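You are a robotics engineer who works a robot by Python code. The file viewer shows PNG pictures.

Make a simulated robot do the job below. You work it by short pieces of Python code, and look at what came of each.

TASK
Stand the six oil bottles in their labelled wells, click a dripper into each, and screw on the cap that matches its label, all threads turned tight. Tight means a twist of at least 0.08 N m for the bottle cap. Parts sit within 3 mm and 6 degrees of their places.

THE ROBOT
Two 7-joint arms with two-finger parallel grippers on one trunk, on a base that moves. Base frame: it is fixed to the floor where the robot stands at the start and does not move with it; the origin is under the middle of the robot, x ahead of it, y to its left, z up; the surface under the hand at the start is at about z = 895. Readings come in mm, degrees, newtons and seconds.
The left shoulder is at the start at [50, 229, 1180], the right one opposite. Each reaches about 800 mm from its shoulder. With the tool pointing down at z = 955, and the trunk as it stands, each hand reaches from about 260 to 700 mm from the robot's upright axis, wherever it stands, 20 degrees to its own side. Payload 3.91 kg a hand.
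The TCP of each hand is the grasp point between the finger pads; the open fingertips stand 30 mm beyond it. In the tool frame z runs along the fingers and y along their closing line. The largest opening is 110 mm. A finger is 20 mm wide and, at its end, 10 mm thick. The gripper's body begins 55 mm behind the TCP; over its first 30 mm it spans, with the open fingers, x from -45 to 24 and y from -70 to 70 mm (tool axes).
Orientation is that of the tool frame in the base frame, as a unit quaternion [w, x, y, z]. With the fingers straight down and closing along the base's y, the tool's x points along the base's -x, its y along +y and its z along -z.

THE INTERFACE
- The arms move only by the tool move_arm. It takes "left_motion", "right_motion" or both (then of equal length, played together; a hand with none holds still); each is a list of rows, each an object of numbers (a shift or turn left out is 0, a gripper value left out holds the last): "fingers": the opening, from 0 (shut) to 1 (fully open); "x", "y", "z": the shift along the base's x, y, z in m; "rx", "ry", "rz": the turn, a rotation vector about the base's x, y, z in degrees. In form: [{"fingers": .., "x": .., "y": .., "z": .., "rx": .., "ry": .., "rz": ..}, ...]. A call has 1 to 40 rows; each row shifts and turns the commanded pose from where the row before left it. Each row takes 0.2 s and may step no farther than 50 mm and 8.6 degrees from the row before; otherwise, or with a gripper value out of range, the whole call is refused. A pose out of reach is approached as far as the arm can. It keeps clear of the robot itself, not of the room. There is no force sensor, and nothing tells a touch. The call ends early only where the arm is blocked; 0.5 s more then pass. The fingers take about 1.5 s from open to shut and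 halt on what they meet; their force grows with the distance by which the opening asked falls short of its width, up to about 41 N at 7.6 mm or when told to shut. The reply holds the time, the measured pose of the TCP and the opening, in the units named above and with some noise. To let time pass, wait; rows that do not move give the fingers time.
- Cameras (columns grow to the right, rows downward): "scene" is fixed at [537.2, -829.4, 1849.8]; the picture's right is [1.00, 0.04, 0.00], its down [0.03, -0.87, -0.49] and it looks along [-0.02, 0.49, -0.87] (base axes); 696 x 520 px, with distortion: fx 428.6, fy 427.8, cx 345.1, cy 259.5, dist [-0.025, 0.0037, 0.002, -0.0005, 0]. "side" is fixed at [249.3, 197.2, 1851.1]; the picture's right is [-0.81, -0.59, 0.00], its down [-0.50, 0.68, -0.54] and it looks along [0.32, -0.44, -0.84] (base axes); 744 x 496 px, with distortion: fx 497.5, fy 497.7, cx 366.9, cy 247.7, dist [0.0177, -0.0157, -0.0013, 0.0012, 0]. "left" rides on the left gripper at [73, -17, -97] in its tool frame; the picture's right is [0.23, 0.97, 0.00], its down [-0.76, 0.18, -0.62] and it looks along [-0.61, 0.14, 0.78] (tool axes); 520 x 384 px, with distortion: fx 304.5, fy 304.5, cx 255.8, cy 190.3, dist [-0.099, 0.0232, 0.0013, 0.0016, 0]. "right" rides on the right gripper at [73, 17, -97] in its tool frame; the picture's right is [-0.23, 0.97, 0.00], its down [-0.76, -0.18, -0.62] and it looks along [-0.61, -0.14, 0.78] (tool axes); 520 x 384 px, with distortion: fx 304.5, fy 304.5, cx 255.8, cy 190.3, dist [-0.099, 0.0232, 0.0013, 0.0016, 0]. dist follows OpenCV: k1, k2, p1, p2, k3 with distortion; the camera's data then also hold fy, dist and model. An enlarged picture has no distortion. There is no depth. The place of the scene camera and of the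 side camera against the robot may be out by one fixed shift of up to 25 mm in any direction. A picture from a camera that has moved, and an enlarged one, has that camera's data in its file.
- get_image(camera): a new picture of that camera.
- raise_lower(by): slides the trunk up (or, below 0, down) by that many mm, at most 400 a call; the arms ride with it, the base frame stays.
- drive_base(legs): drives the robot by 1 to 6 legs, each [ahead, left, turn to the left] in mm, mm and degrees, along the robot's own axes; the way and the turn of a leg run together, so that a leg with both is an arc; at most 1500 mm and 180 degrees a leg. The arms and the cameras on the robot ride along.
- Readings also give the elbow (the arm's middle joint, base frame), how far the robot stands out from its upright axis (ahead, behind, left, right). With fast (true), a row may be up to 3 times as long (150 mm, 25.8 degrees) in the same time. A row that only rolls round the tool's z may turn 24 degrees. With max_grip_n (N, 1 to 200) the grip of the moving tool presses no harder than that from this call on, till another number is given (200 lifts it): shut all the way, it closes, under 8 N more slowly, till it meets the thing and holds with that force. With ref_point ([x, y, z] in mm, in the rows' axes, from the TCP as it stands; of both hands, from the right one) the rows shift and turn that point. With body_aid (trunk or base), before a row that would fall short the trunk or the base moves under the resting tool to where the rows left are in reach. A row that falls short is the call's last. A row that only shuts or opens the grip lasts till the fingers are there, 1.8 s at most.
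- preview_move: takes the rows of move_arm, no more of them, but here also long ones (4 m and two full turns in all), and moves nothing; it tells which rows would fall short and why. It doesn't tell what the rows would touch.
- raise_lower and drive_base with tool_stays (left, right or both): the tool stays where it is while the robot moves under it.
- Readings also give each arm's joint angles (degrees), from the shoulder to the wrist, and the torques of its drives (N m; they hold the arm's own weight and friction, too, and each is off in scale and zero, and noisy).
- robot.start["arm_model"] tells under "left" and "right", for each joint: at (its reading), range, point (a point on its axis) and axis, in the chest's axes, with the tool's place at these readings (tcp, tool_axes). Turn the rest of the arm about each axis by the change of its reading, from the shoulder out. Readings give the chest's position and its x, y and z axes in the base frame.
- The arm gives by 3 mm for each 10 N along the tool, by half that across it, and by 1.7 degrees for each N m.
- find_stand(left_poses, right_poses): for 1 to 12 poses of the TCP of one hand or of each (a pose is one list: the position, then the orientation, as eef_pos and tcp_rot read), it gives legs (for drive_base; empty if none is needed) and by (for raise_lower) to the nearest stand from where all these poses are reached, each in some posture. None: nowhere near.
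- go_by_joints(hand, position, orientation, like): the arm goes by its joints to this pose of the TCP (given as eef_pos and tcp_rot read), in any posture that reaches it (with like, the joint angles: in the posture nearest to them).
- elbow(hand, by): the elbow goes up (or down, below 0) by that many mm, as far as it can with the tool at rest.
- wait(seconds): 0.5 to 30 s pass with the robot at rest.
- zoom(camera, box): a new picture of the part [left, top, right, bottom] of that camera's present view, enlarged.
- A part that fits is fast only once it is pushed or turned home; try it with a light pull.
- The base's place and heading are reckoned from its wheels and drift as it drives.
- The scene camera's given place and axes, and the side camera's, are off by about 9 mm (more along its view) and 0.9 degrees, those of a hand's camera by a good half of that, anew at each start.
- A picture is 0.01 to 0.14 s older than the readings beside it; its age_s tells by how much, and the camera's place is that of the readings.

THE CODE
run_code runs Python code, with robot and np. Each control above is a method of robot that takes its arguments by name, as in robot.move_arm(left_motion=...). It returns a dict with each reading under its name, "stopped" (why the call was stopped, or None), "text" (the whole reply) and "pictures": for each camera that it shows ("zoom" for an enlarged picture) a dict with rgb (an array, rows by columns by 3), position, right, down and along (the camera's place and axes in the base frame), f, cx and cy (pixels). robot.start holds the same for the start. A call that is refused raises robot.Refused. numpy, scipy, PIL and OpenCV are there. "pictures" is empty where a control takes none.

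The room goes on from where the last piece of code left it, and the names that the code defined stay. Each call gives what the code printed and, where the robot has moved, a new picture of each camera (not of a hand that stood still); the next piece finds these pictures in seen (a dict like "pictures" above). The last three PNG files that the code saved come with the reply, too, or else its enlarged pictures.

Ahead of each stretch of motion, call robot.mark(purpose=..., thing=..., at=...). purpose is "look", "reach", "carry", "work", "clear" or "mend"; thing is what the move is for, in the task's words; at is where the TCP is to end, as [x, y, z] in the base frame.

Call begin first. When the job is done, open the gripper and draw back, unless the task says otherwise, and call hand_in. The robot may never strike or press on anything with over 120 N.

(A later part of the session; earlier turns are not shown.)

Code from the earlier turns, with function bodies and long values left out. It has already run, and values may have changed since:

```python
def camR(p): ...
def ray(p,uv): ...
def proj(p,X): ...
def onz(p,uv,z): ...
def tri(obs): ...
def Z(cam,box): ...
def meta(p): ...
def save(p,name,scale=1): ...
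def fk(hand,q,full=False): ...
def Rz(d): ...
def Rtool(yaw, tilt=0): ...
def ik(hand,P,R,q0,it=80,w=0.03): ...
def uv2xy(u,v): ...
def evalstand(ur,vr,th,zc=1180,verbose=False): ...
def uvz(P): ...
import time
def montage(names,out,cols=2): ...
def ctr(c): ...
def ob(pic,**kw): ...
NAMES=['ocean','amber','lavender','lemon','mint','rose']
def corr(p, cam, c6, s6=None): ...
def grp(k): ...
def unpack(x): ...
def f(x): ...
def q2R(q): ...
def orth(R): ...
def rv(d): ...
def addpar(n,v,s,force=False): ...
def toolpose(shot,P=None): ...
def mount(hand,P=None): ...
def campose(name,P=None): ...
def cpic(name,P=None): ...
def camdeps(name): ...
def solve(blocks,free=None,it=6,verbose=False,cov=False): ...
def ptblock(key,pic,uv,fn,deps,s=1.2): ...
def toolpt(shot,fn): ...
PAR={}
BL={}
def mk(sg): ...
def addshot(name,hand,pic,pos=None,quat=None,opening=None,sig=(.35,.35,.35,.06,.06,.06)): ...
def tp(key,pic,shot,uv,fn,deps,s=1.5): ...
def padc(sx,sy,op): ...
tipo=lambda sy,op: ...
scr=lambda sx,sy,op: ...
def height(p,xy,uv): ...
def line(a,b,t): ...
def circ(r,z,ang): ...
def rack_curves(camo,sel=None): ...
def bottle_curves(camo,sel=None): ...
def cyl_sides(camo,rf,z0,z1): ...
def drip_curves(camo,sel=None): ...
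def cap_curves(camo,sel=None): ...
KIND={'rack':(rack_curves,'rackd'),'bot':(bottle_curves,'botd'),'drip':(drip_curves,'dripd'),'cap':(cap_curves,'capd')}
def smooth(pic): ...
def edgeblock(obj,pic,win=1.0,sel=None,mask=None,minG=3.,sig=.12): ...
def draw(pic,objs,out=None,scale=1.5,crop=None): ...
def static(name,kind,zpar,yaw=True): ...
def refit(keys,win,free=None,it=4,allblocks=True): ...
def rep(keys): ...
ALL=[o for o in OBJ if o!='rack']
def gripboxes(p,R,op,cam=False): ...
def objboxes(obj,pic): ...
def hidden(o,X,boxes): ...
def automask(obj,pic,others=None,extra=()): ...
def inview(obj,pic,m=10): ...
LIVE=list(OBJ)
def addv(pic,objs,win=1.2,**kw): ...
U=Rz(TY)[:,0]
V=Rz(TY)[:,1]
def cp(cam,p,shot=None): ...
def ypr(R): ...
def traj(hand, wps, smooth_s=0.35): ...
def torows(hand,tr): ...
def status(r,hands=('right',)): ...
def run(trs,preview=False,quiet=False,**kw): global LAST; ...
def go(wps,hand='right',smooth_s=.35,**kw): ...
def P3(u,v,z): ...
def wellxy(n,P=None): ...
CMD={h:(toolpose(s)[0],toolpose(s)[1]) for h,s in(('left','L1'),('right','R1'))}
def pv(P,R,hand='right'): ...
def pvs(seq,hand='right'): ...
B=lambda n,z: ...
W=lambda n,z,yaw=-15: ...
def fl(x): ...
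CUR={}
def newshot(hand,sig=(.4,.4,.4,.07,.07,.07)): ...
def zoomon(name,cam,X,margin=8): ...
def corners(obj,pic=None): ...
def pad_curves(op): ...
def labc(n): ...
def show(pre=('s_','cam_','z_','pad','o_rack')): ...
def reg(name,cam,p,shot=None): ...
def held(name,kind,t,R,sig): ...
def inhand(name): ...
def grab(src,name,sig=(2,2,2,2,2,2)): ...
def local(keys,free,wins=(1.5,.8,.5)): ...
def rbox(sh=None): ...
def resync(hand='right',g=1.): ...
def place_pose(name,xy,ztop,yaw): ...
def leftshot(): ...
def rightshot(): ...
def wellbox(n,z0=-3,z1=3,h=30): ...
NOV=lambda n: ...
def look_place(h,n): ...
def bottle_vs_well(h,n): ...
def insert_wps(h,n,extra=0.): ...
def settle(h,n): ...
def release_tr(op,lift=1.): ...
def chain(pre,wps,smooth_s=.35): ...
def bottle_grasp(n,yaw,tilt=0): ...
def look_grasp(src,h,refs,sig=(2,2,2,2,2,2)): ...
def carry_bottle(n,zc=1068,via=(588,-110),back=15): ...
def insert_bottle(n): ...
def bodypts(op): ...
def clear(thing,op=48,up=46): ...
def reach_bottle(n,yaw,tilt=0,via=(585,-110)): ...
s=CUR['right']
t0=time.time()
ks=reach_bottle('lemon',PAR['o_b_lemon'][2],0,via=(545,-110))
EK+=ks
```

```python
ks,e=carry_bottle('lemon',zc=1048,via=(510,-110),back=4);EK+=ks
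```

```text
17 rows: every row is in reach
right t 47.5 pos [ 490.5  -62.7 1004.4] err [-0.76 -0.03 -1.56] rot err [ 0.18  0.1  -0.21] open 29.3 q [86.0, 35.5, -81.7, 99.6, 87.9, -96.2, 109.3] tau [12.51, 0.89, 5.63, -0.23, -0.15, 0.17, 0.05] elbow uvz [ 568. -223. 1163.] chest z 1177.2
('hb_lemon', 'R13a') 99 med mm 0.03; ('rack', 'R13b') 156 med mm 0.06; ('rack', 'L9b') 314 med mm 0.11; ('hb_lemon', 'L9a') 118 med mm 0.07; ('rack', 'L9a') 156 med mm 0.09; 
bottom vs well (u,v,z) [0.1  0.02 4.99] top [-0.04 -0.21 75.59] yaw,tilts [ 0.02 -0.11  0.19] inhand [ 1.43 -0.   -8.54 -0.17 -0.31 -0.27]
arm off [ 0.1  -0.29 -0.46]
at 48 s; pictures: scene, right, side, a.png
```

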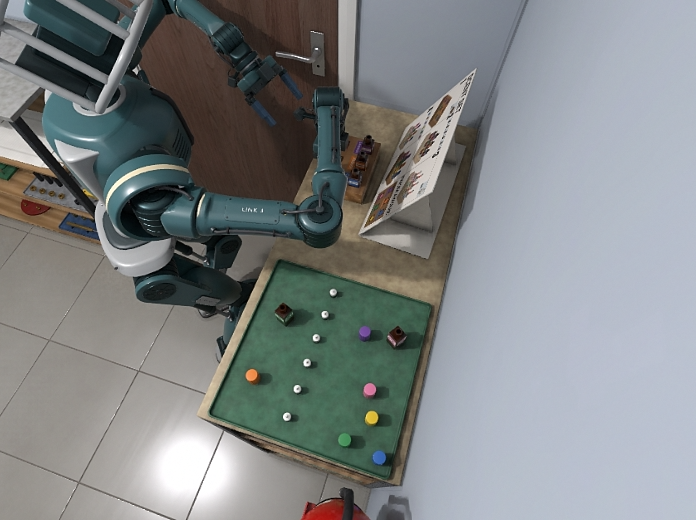

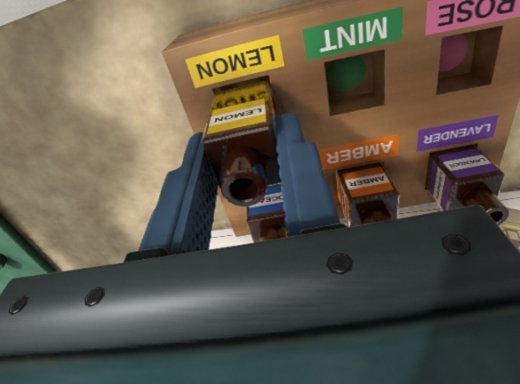

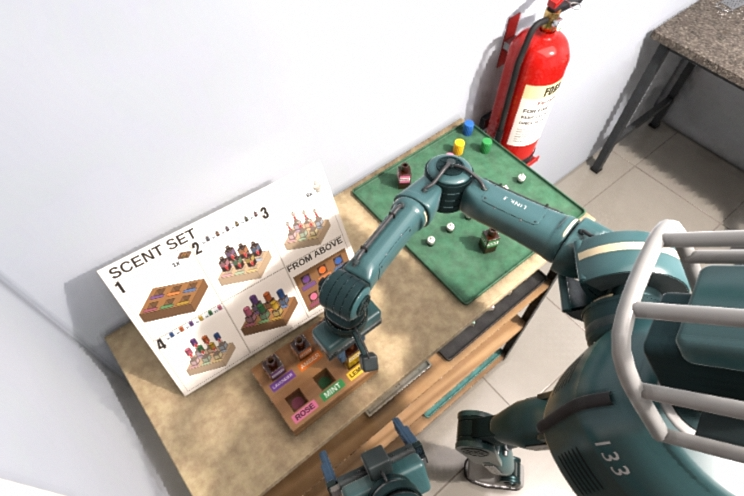

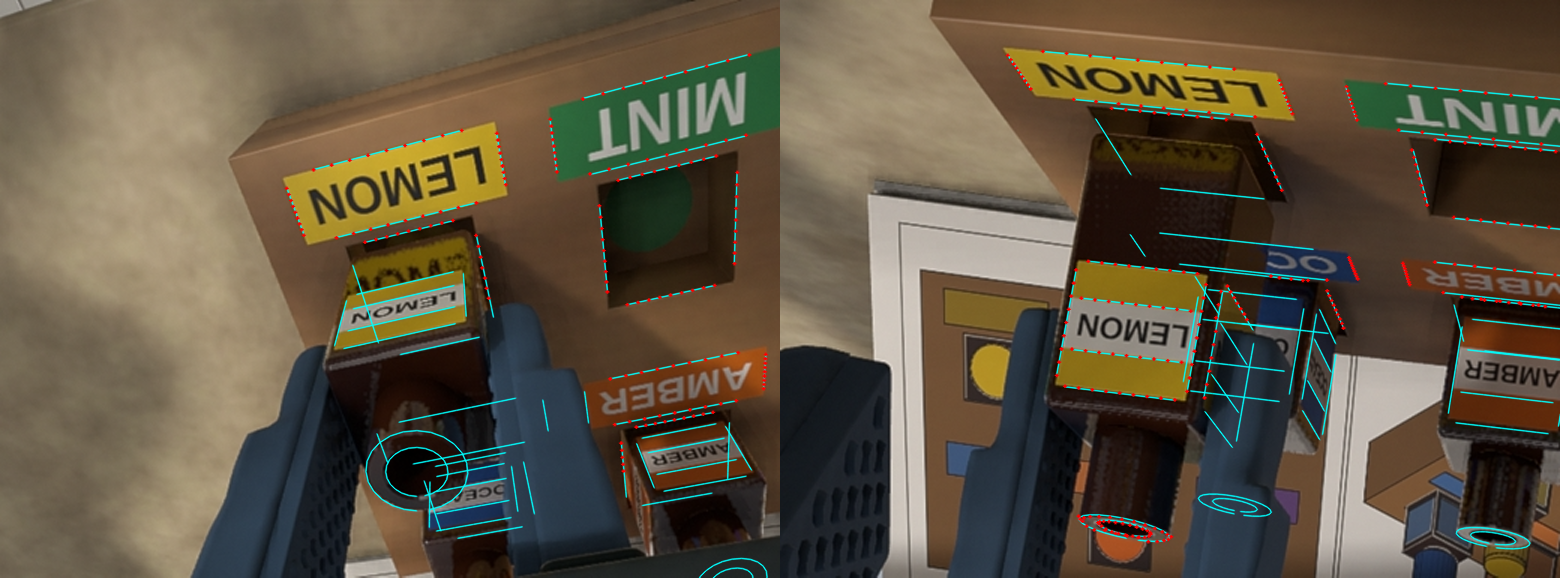

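```python
ks,e=insert_bottle('lemon');EK+=ks
assert e[0][2]<-19.5
settle('hb_lemon','lemon')
clear('lemon oil bottle',46,46)
ks=reach_bottle('mint',PAR['o_b_mint'][2],0,via=(505,-110));EK+=ks
```

```text
resync [ 0.1  -0.29 -0.46] [ 0.15  0.07 -0.12]
right t 49.0 pos [491.  -62.1 979.4] err [-0.43  0.69 -0.41] rot err [ 0.19 -0.14 -0.07] open 29.3 q [83.4, 35.6, -82.9, 99.7, 85.4, -93.8, 109.1] tau [12.46, 0.89, 5.67, -0.26, -0.14, 0.12, 0.11] elbow uvz [ 568. -225. 1148.] chest z 1177.2
('hb_lemon', 'R14a') 99 med mm 0.04; ('rack', 'R14b') 151 med mm 0.04; ('rack', 'L10b') 308 med mm 0.11; ('hb_lemon', 'L10a') 112 med mm 0.08; ('rack', 'L10a') 125 med mm 0.08; 
bottom vs well (u,v,z) [  0.29   0.05 -20.41] top [ 0.05 -0.2  50.19] yaw,tilts [ 0.06 -0.2   0.2 ] inhand [ 1.5   0.06 -8.63 -0.14 -0.37 -0.32]
arm off [ 0.08 -0.26  0.21]
16 rows: every row is in reach
max u 567.9287876578173
right t 55.4 pos [ 409.  -466.7  961.4] err [-0.17  0.47 -0.7 ] rot err [-0.04 -0.11  0.16] open 29.6 q [83.0, 123.2, -92.4, 138.2, 86.2, -81.5, 81.5] tau [-1.62, 2.2, 3.78, -0.63, -0.1, 0.09, 0.09] elbow uvz [ 350. -594. 1196.] chest z 1179.0
('hb_mint', 'R15a') 95 med mm 0.02; ('c_amber', 'R15b') 48 med mm 0.07; ('d1', 'R15b') 43 med mm 0.07; ('d2', 'R15b') 32 med mm 0.07; 
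in hand [ 0.04 -0.05 -7.44] [ 0.07 -0.06 -0.23] arm off [0.54 0.47 0.46]
at 55 s; pictures: scene, right, side, a.png
```

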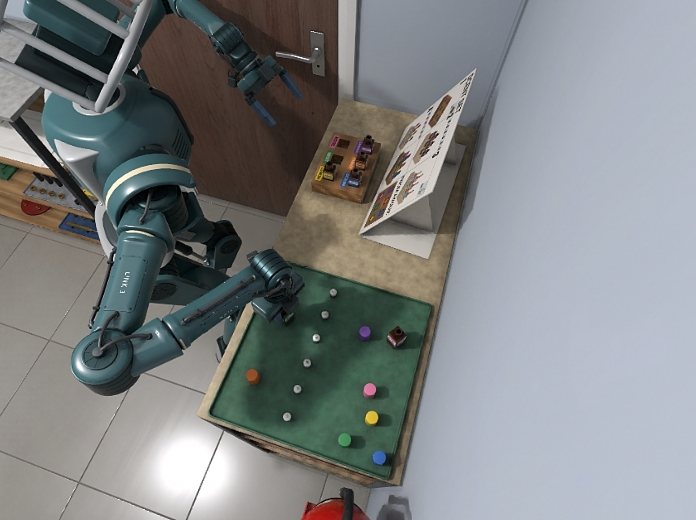

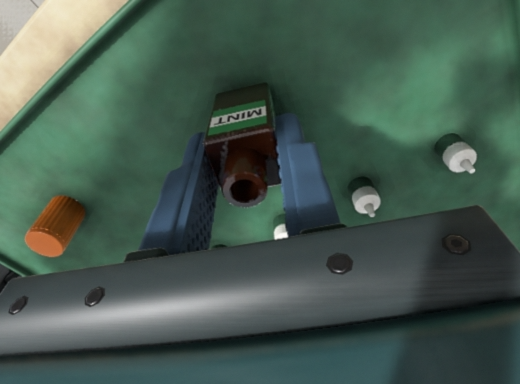

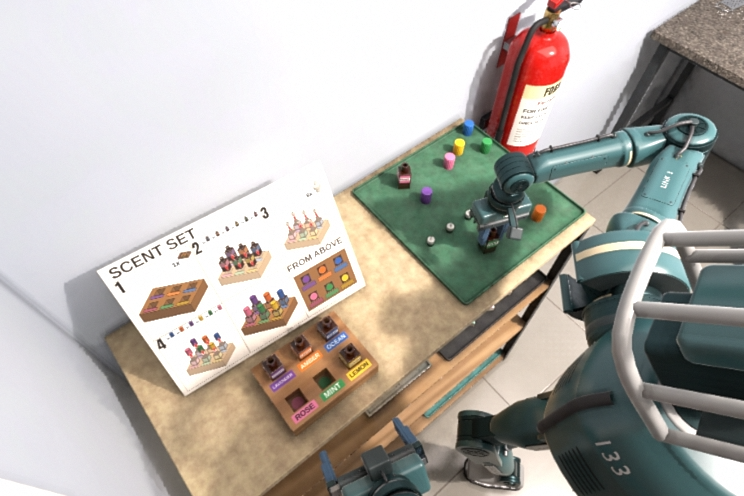

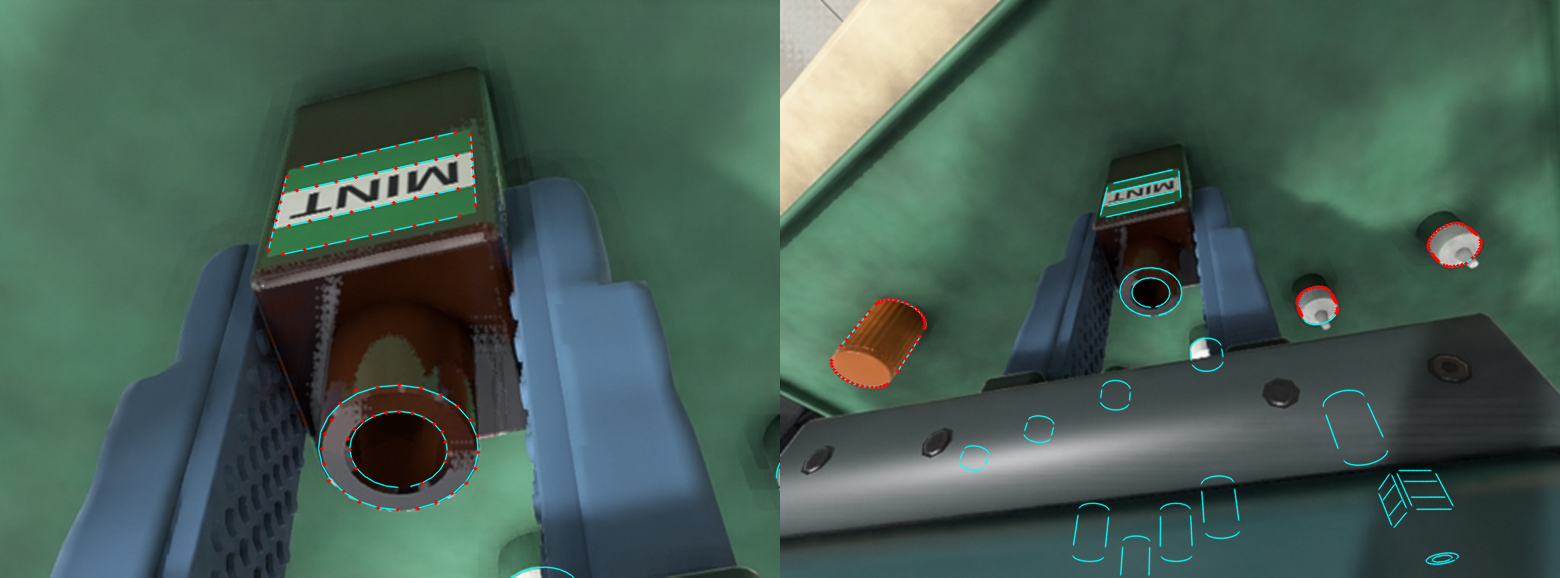

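```python
ks,e=carry_bottle('mint',zc=1068,via=(500,-110),back=25);EK+=ks
assert np.abs(e[0][:2]).max()<1.5 and np.abs(e[1]).max()<1.5
ks,e=insert_bottle('mint');EK+=ks
```

```text
17 rows: every row is in reach
right t 59.2 pos [ 505.6   -3.1 1006.7] err [-0.65 -0.53  0.08] rot err [ 0.14 -0.03  0.12] open 29.6 q [89.2, 24.3, -84.7, 84.9, 88.7, -94.7, 105.6] tau [14.11, 0.64, 5.64, -0.44, -0.11, 0.1, 0.07] elbow uvz [ 553. -166. 1172.] chest z 1172.8
('hb_mint', 'R16a') 102 med mm 0.04; ('rack', 'R16b') 209 med mm 0.06; ('rack', 'L11b') 271 med mm 0.11; ('hb_mint', 'L11a') 101 med mm 0.1; ('rack', 'L11a') 225 med mm 0.08; 
bottom vs well (u,v,z) [-0.54  0.24  5.18] top [-0.83  0.09 75.77] yaw,tilts [ 0.18 -0.24  0.12] inhand [ 0.39  0.01 -7.95  0.01 -0.34 -0.36]
arm off [-0.46  0.17 -0.34]
resync [-0.46  0.17 -0.34] [0.08 0.02 0.06]
right t 60.7 pos [505.2  -2.8 979.9] err [-1.33 -0.09 -0.5 ] rot err [ 0.12 -0.31  0.24] open 29.6 q [86.7, 24.4, -85.7, 85.0, 86.6, -92.5, 105.4] tau [13.38, 0.73, 5.65, -0.02, -0.23, 0.15, 0.05] elbow uvz [ 550. -166. 1157.] chest z 1172.8
('hb_mint', 'R17a') 98 med mm 0.03; ('rack', 'R17b') 208 med mm 0.05; ('rack', 'L12b') 229 med mm 0.1; ('hb_mint', 'L12a') 96 med mm 0.11; ('rack', 'L12a') 168 med mm 0.07; 
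bottom vs well (u,v,z) [  0.03   0.03 -20.27] top [-0.24  0.01 50.33] yaw,tilts [ 0.12 -0.22  0.02] inhand [ 0.35  0.04 -7.92  0.09 -0.27 -0.31]
arm off [-0.23  0.05  0.46]
at 61 s; pictures: scene, right, side, a.png
```

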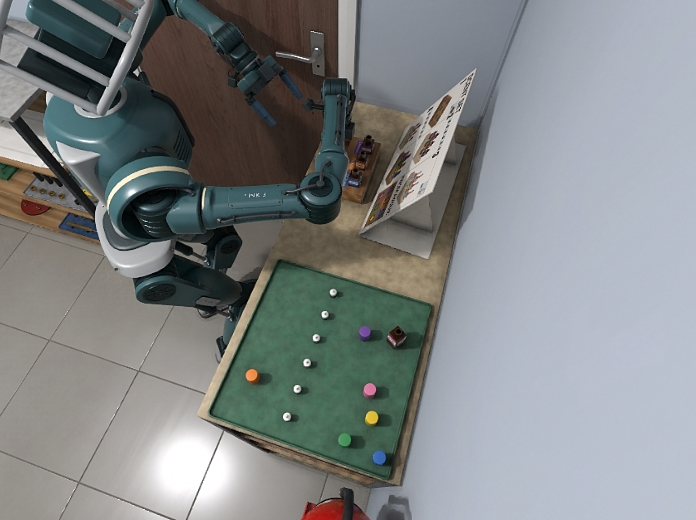

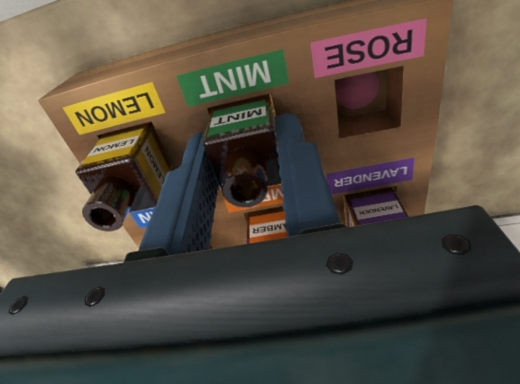

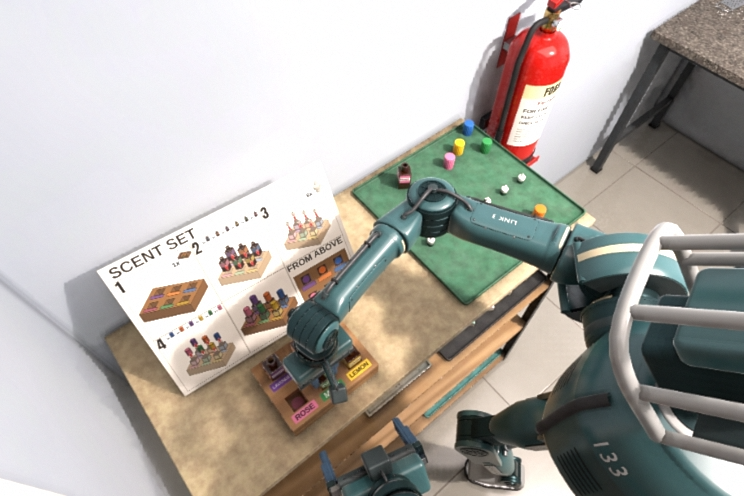

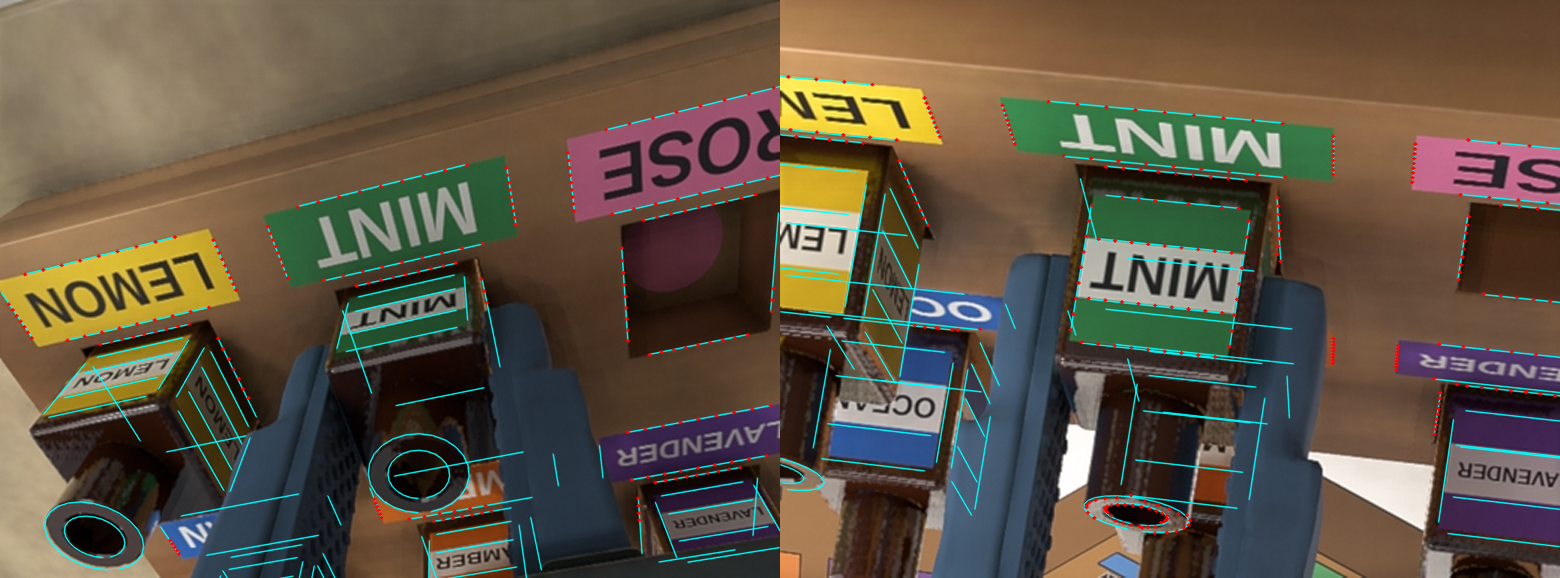

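```python
settle('hb_mint','mint')
clear('mint oil bottle',46,50)
ks=reach_bottle('rose',PAR['o_b_rose'][2]-90,0,via=(590,-110));EK+=ks
```

```text
18 rows: every row is in reach
max u 833.4514579178219
right t 67.4 pos [ 666.8 -511.1  962.7] err [ 0.18 -0.17  0.6 ] rot err [ 0.1  -0.05  0.02] open 29.3 q [74.5, 84.2, -78.0, 73.8, 89.5, -86.4, 69.4] tau [6.5, 4.17, 5.09, -0.62, -0.09, 0.09, 0.09] elbow uvz [ 515. -473. 1174.] chest z 1181.7
('hb_rose', 'R18a') 99 med mm 0.02; ('c_rose', 'R18b') 36 med mm 0.1; ('c_mint', 'R18b') 7 med mm 0.11; ('c_lavender', 'R18b') 48 med mm 0.07; 
in hand [ 1.11 -0.08 -7.49] [ 0.04 -0.16 -0.07] arm off [ 1.32 -0.39  0.67]
at 67 s; pictures: scene, right, side, a.png
```

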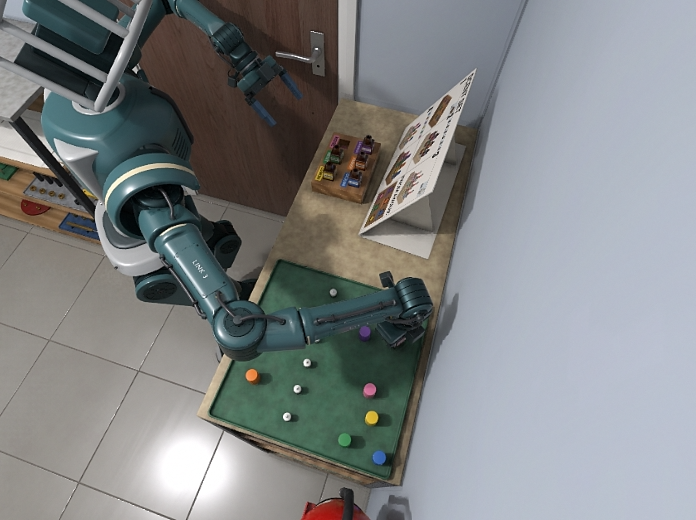

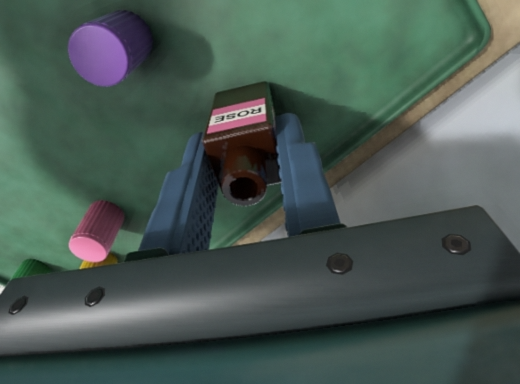

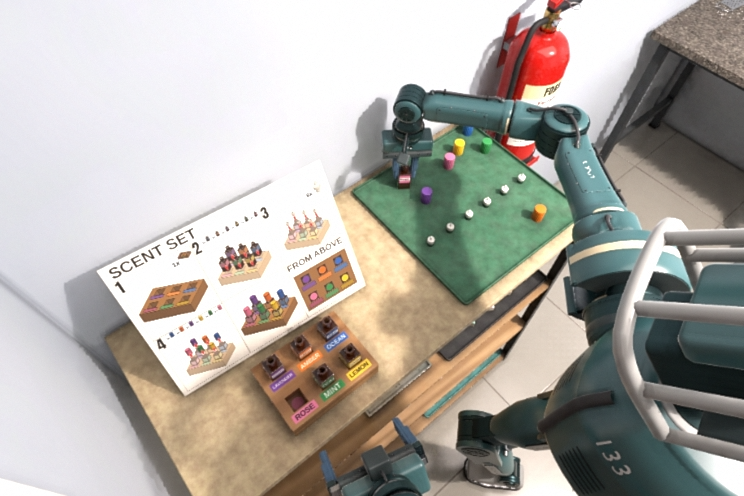

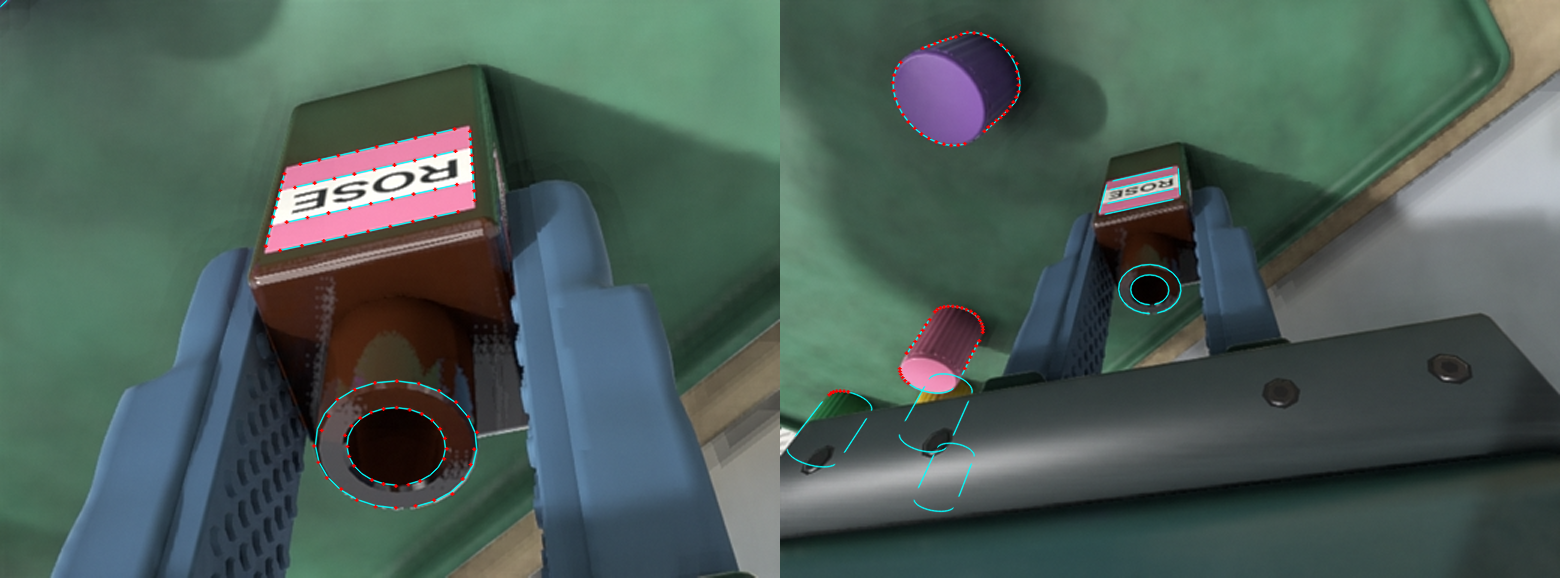

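```python
ks,e=carry_bottle('rose',zc=1068,via=(585,-115),back=25);EK+=ks
assert np.abs(e[0][:2]).max()<1.6 and np.abs(e[1]).max()<1.5
ks,e=insert_bottle('rose');EK+=ks
```

```text
20 rows: every row is in reach
right t 71.7 pos [ 524.1   56.3 1007.2] err [ 0.78 -0.69  0.64] rot err [-0.01 -0.42 -0.18] open 29.3 q [86.9, 12.1, -82.2, 66.4, 84.1, -95.3, 99.2] tau [14.97, 0.63, 4.86, 0.29, -0.17, 0.15, 0.07] elbow uvz [ 514. -108. 1172.] chest z 1184.4
('hb_rose', 'R19a') 100 med mm 0.02; ('rack', 'R19b') 181 med mm 0.06; ('rack', 'L13b') 217 med mm 0.1; ('hb_rose', 'L13a') 99 med mm 0.12; ('rack', 'L13a') 132 med mm 0.07; 
bottom vs well (u,v,z) [ 0.2  -0.66  6.35] top [-0.53 -0.79 76.94] yaw,tilts [-0.16 -0.59  0.11] inhand [ 1.31 -0.11 -7.77 -0.04 -0.34 -0.16]
arm off [-0.46 -0.67  1.07]
resync [-0.46 -0.67  1.07] [-0.08 -0.4  -0.25]
right t 73.4 pos [523.6  58.1 981.1] err [0.1  1.14 0.52] rot err [ 0.09 -0.05  0.26] open 29.3 q [84.3, 11.9, -82.8, 65.4, 82.6, -93.1, 97.8] tau [15.08, 0.22, 4.73, 0.0, -0.14, 0.11, 0.09] elbow uvz [ 515. -108. 1157.] chest z 1184.4
('hb_rose', 'R20a') 101 med mm 0.05; ('rack', 'R20b') 123 med mm 0.08; ('rack', 'L14b') 194 med mm 0.09; ('hb_rose', 'L14a') 100 med mm 0.12; ('rack', 'L14a') 102 med mm 0.06; 
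bottom vs well (u,v,z) [  0.67   0.52 -20.6 ] top [ 0.51  0.57 50.  ] yaw,tilts [ 0.33 -0.14 -0.04] inhand [ 1.39 -0.04 -7.86  0.   -0.39 -0.14]
arm off [0.7  0.34 0.02]
at 73 s; pictures: scene, right, side, a.png
```

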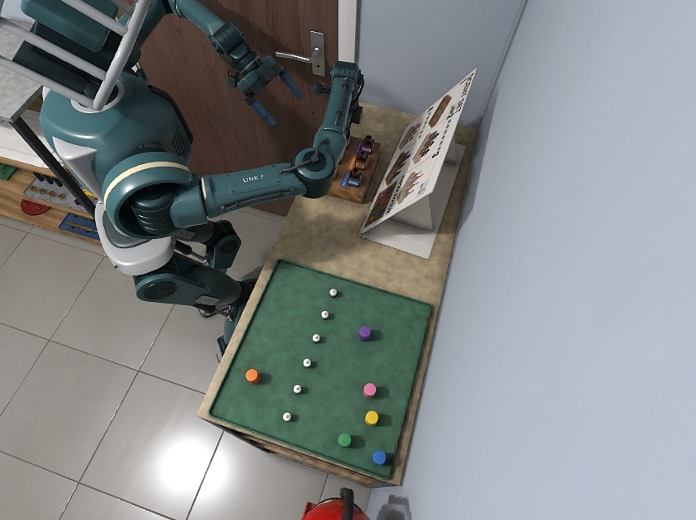

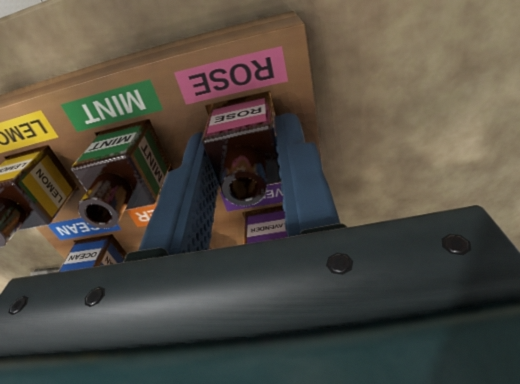

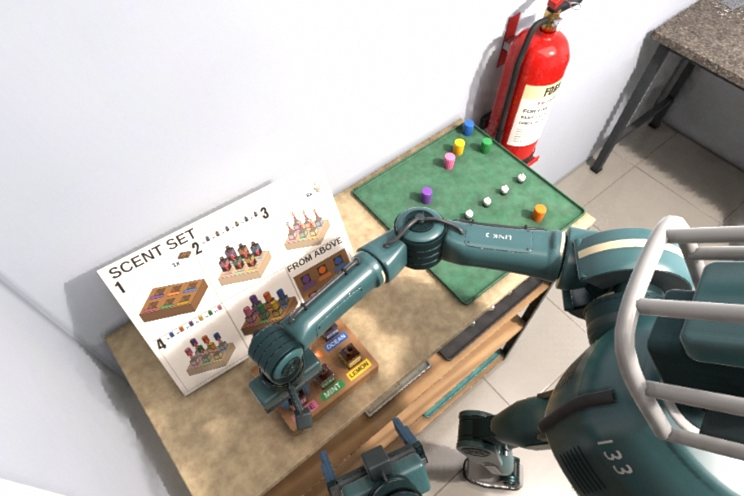

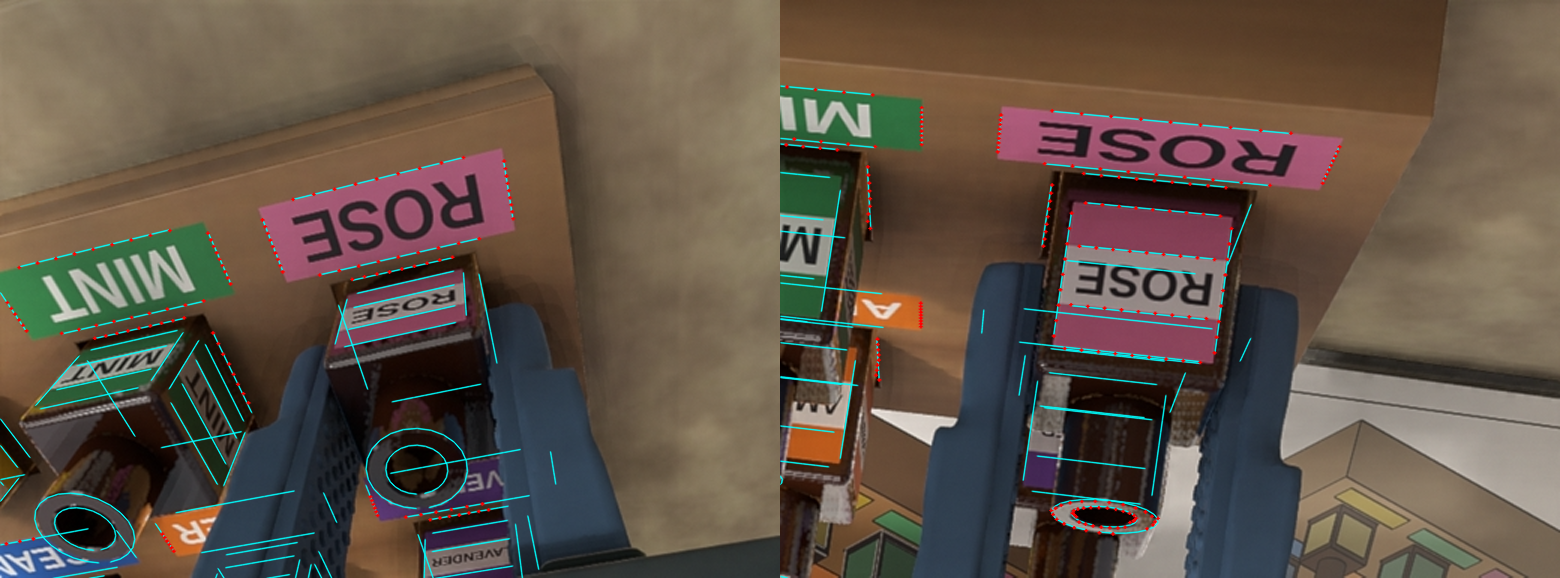

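```python
settle('hb_rose','rose')
t0=time.time();SD=solve(BL.values(),it=3);print(time.time()-t0);show(('cam_','z_','o_rack','o_d','pad','dripd','botd'))
clear('rose oil bottle',44,50)
MATOFF=np.array([0.9,-0.3,0.2])
def reach_drip(i,depth=6.2,stop=0):
    o=PAR[f'o_d{i}'];Pg=np.r_[o,PAR['z_f'][0]-depth+30]-MATOFF;Rg=Rtool(-15);p0,R0=CMD['right']
    v0=p0@V;wps=[]
    wps+=[dict(p=P3(p0@U+(590-p0@U)*.45,min(v0-20,10),max(p0[2],1040)),R=Rg,f=30)]
    wps+=[dict(p=Pg+[0,0,42]+14*V),dict(p=Pg+[0,0,22],v=130),dict(p=Pg+[0,0,stop],v=60)]
    tr=traj('right',wps)
    if not stop: tr.append((Pg,Rg,0))
    r=run({'right':tr},preview=True);assert 'every row' in r['text']
    robot.mark(purpose='reach',thing='dripper',at=[float(x) for x in Pg])
    run({'right':tr},max_grip_n=30);return Pg
Pg=reach_drip(1,stop=12)
s=rightshot();zoomon(s+'a','right',corners('d1'),25);reg(s+'b','right',Z('right',[0,0,520,270]),s)
ks=addv(s+'a',['d1'],1.5)+addv(s+'b',[o for o in ALL if o in LIVE and o!='d1' and inview(o,s+'b')],1.2)
local(ks,['s_'+s]);rep(ks);EK+=ks;print('arm off',toolpose(s)[0]-CMD['right'][0])
zoomon('sd_w1','side',np.vstack([corners('wb_'+n) for n in NAMES]),4);zoomon('sc_w1','scene',np.vstack([corners('wb_'+n) for n in NAMES]),4)
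l=leftshot();zoomon(l+'b','left',np.vstack([corners('wb_'+n) for n in NAMES]+[corners('rack')[1::2]]),2)
montage([draw(s+'a',LIVE,scale=1.5),draw(l+'b',[],scale=1.5)],'a.png');montage(['sd_w1','sc_w1'],'b.png')
```

```text
4.016763925552368
cam_scene [ 13.21 -10.54  -5.07  -0.87   0.58  -0.7 ] [0.6  0.43 0.53 0.02 0.03 0.03]
cam_side [-7.76 -5.28  7.57  0.24 -0.02  0.21] [0.42 0.42 0.53 0.02 0.02 0.02]
cam_left [-3.77 -1.07 -8.35 -0.27 -0.08  0.38] [0.26 0.33 0.28 0.02 0.03 0.02]
cam_right [ 3.84  2.35  0.63 -0.16  0.23  0.13] [0.12 0.2  0.29 0.04 0.03 0.03]
z_n [970.16] [0.31]
z_c [934.69] [0.33]
z_w [938.5] [0.3]
pad [ 9.71  0.73 29.94] [0.12 0.13 0.25]
botd [  8.67   5.3   15.09  12.59 -21.65 -28.85 -38.73 -45.95] [0.02 0.02 0.02 0.01 0.04 0.04 0.04 0.04]
dripd [8.16 8.09] [0.02 0.12]
o_rack [541.06 -11.84 -15.09] [0.18 0.16 0.03]
z_f [917.39] [0.32]
o_d1 [ 517.9  -400.44] [0.18 0.18]
o_d2 [ 501.72 -458.18] [0.19 0.2 ]
o_d3 [ 485.51 -515.92] [0.21 0.22]
o_d4 [ 469.31 -573.73] [0.22 0.23]
o_d5 [ 453.13 -631.51] [0.25 0.26]
o_d6 [ 436.92 -689.23] [0.27 0.28]
14 rows: every row is in reach
right t 78.3 pos [ 517.4 -399.4  952.4] err [ 0.4   0.74 -0.59] rot err [-0.04  0.58  0.3 ] open 30.2 q [72.0, 96.1, -80.7, 119.3, 87.8, -81.8, 68.4] tau [3.67, 3.29, 4.59, -0.4, -0.2, 0.15, 0.13] elbow uvz [ 477. -523. 1185.] chest z 1180.5
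('d1', 'R21a') 44 med mm 0.06; ('d2', 'R21b') 44 med mm 0.11; ('d3', 'R21b') 43 med mm 0.08; 
arm off [ 0.92  0.3  -0.43]
at 78 s; pictures: scene, right, side, a.png, b.png
```

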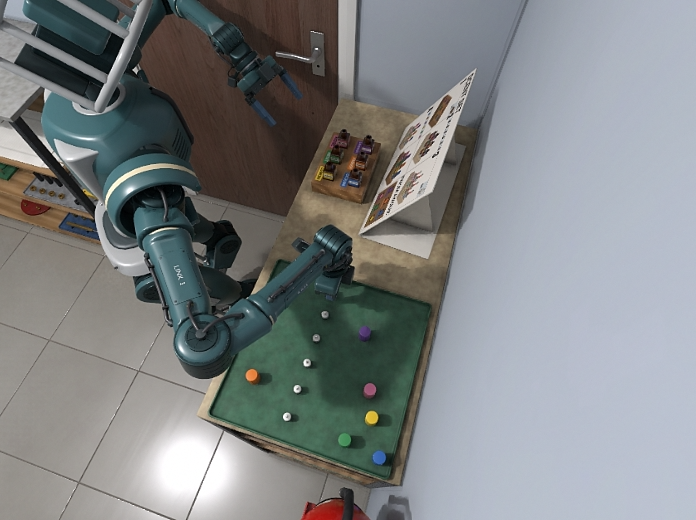

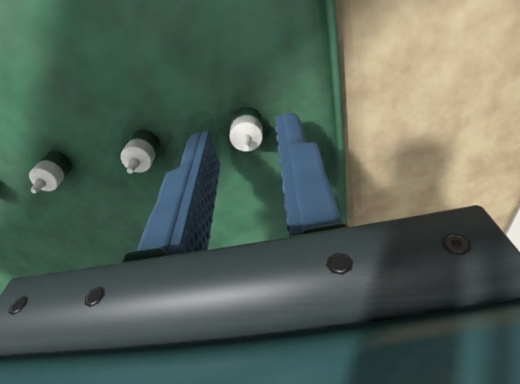

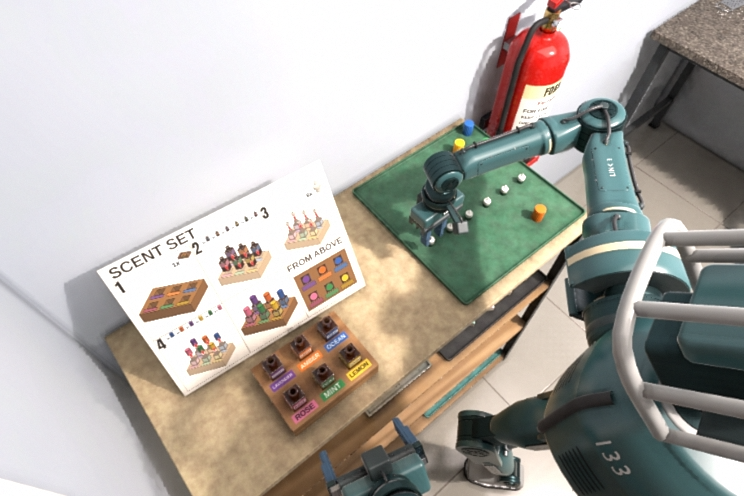

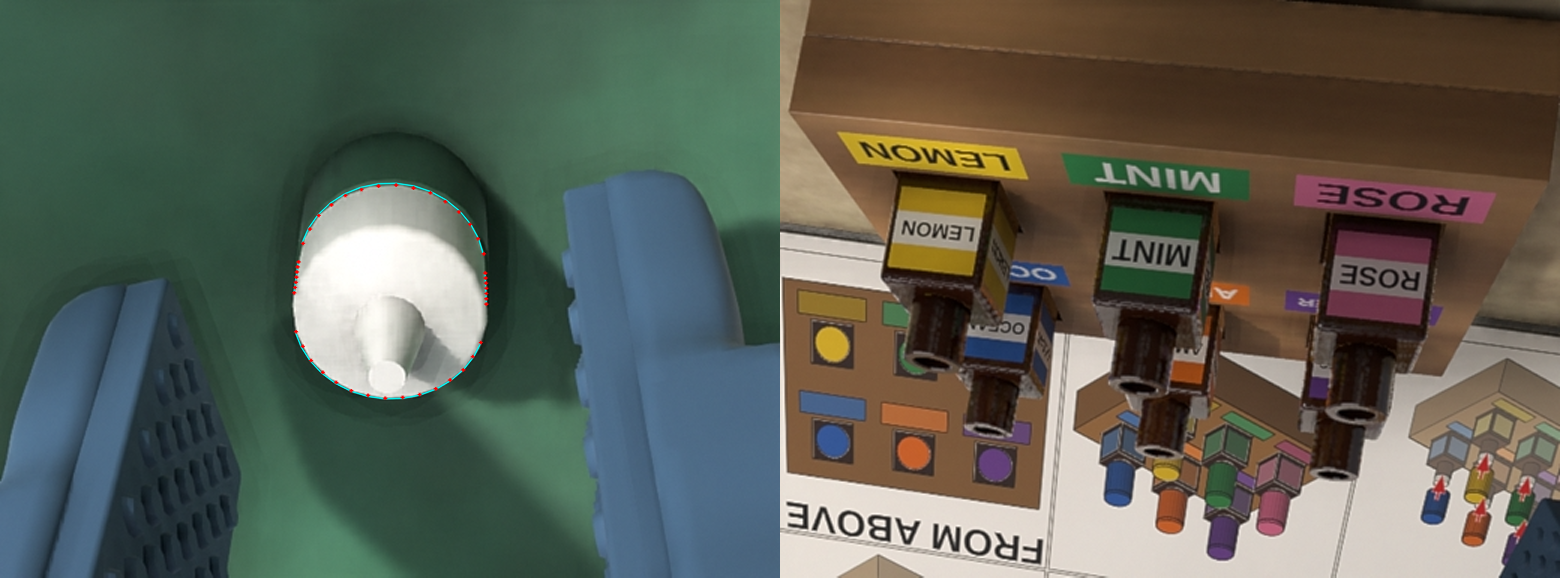

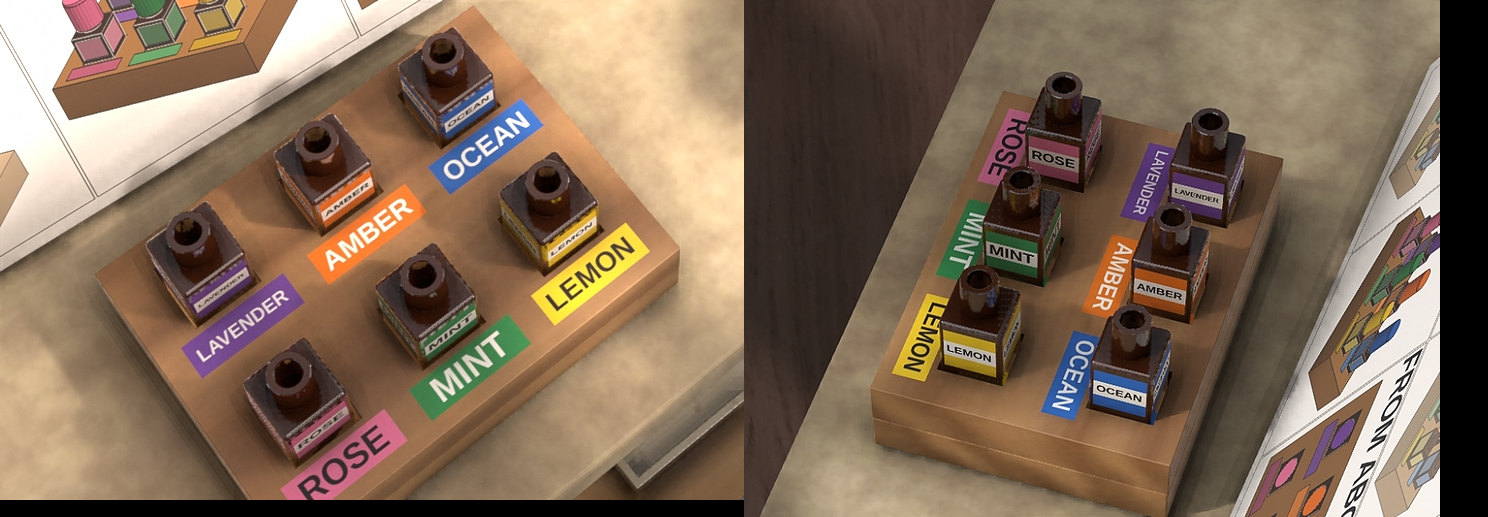

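```python
WB=['wb_'+n for n in NAMES]
ks=addv('sd_w1',WB+['rack'],.8)+addv('sc_w1',WB+['rack'],.8)+addv(l+'b',WB+['rack'],.8)
local(ks,['s_'+l,'z_wb']+['o_'+w for w in WB],(.8,.5));rep(ks);EK+=ks
for n in NAMES: print(n,Rz(-PAR['o_rack'][2])[:2,:2]@(PAR['o_wb_'+n][:2]-wellxy(n)),PAR['o_wb_'+n][2])
print(PAR['z_wb'])
# add the nozzle's tip to the dripper model
dd_=PAR['dripd'].copy();addpar('dripd',[8.15,8.1,8.3,1.5],[.1,.3,1,.5],True);PAR['dripd'][:2]=dd_
p=cpic(s+'a');print('tip',height(p,PAR['o_d1'],(388/1.5,376/1.5)),PAR['z_f'])
PAR['dripd'][2]=height(p,PAR['o_d1'],(388/1.5,376/1.5))[2]-PAR['z_f'][0]
def drip_curves(camo,sel=None):
    a0=np.arctan2(camo[1],camo[0]);h=np.radians(np.linspace(-75,75,15))
    out=[('top',lambda P,t:circ(P['dripd'][0],0,t),a0+np.pi+np.r_[h[:6],h[9:]],1.),('bot',lambda P,t:circ(P['dripd'][0],-P['dripd'][1],t),a0+h,1.)]
    if np.hypot(*camo[:2])/abs(camo[2])>0.35: out+=cyl_sides(camo,lambda P:P['dripd'][0],lambda P:0,lambda P:-P['dripd'][1])
    if np.linalg.norm(camo)<400: out.append(('tip',lambda P,t:circ(P['dripd'][3],P['dripd'][2],t),a0+np.pi+h[::2],.5))
    return [c for c in out if sel is None or sel(c[0])]
KIND['drip']=(drip_curves,'dripd')
SD=refit([('e','d1',s+'a')],.4);show(('dripd','z_','o_d1'))
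resync(g=1.)
Pg=np.r_[PAR['o_d1'],PAR['z_f'][0]-6.2+30]
tr=traj('right',[dict(p=Pg,R=Rtool(-15),v=45)],.2);tr.append((Pg,Rtool(-15),0))
r=run({'right':tr})
s,ks=look_grasp('d1','hd1',ALL,sig=(1,.5,.7,2,2,.01))
montage([draw(s+'a',LIVE,scale=1.5),draw(s+'b',LIVE,scale=1.5)],'a.png')
```

```text
('wb_ocean', 'sd_w1') 146 med mm 0.16; ('wb_amber', 'sd_w1') 94 med mm 0.11; ('wb_lavender', 'sd_w1') 95 med mm 0.13; ('wb_lemon', 'sd_w1') 156 med mm 0.19; ('wb_mint', 'sd_w1') 101 med mm 0.18; ('wb_rose', 'sd_w1') 102 med mm 0.12; ('wb_ocean', 'sc_w1') 100 med mm 0.08; ('wb_amber', 'sc_w1') 98 med mm 0.07; ('wb_lavender', 'sc_w1') 96 med mm 0.1; ('wb_lemon', 'sc_w1') 155 med mm 0.11; ('wb_mint', 'sc_w1') 150 med mm 0.13; ('wb_rose', 'sc_w1') 150 med mm 0.13; ('wb_ocean', 'L15b') 127 med mm 0.14; ('wb_amber', 'L15b') 60 med mm 0.11; ('wb_lavender', 'L15b') 50 med mm 0.23; ('wb_lemon', 'L15b') 149 med mm 0.08; ('wb_mint', 'L15b') 100 med mm 0.06; ('wb_rose', 'L15b') 101 med mm 0.07; ('rack', 'L15b') 224 med mm 0.1; 
ocean [-0.39 -0.59] -15.108183249440694
amber [-0.15  0.2 ] -14.91249638121348
lavender [-0.   -0.03] -14.734171916328297
lemon [0.03 0.03] -15.193563194159237
mint [-0.21  0.04] -14.964580013552753
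rose [0.39 0.53] -14.772237376111265
[988.34]
tip [ 518.   -400.28  927.54] [917.39]
z_n [970.25] [0.29]
z_c [934.79] [0.31]
z_w [938.55] [0.28]
dripd [8.15 8.07 9.08 1.73] [0.02 0.1  0.79 0.24]
z_f [917.49] [0.3]
o_d1 [ 517.88 -400.45] [0.17 0.17]
z_wb [988.38] [0.28]
resync [ 0.86  0.33 -0.34] [0.   0.45 0.29]
right t 80.3 pos [ 517.1 -400.5  940.5] err [-0.78 -0.05 -0.79] rot err [-0.13 -0.1   0.07] open 14.9 q [70.8, 96.0, -81.8, 119.4, 86.3, -79.4, 68.9] tau [4.08, 3.86, 4.79, -0.42, -0.11, 0.07, 0.1] elbow uvz [ 479. -521. 1189.] chest z 1180.5
('hd1', 'R22a') 19 med mm 0.07; ('d2', 'R22b') 49 med mm 0.08; ('d3', 'R22b') 49 med mm 0.08; 
in hand [-0.75  0.01 23.56] [-0.6   1.29  0.  ] arm off [-0.07  0.51 -0.43]
at 80 s; pictures: scene, right, side, a.png
```

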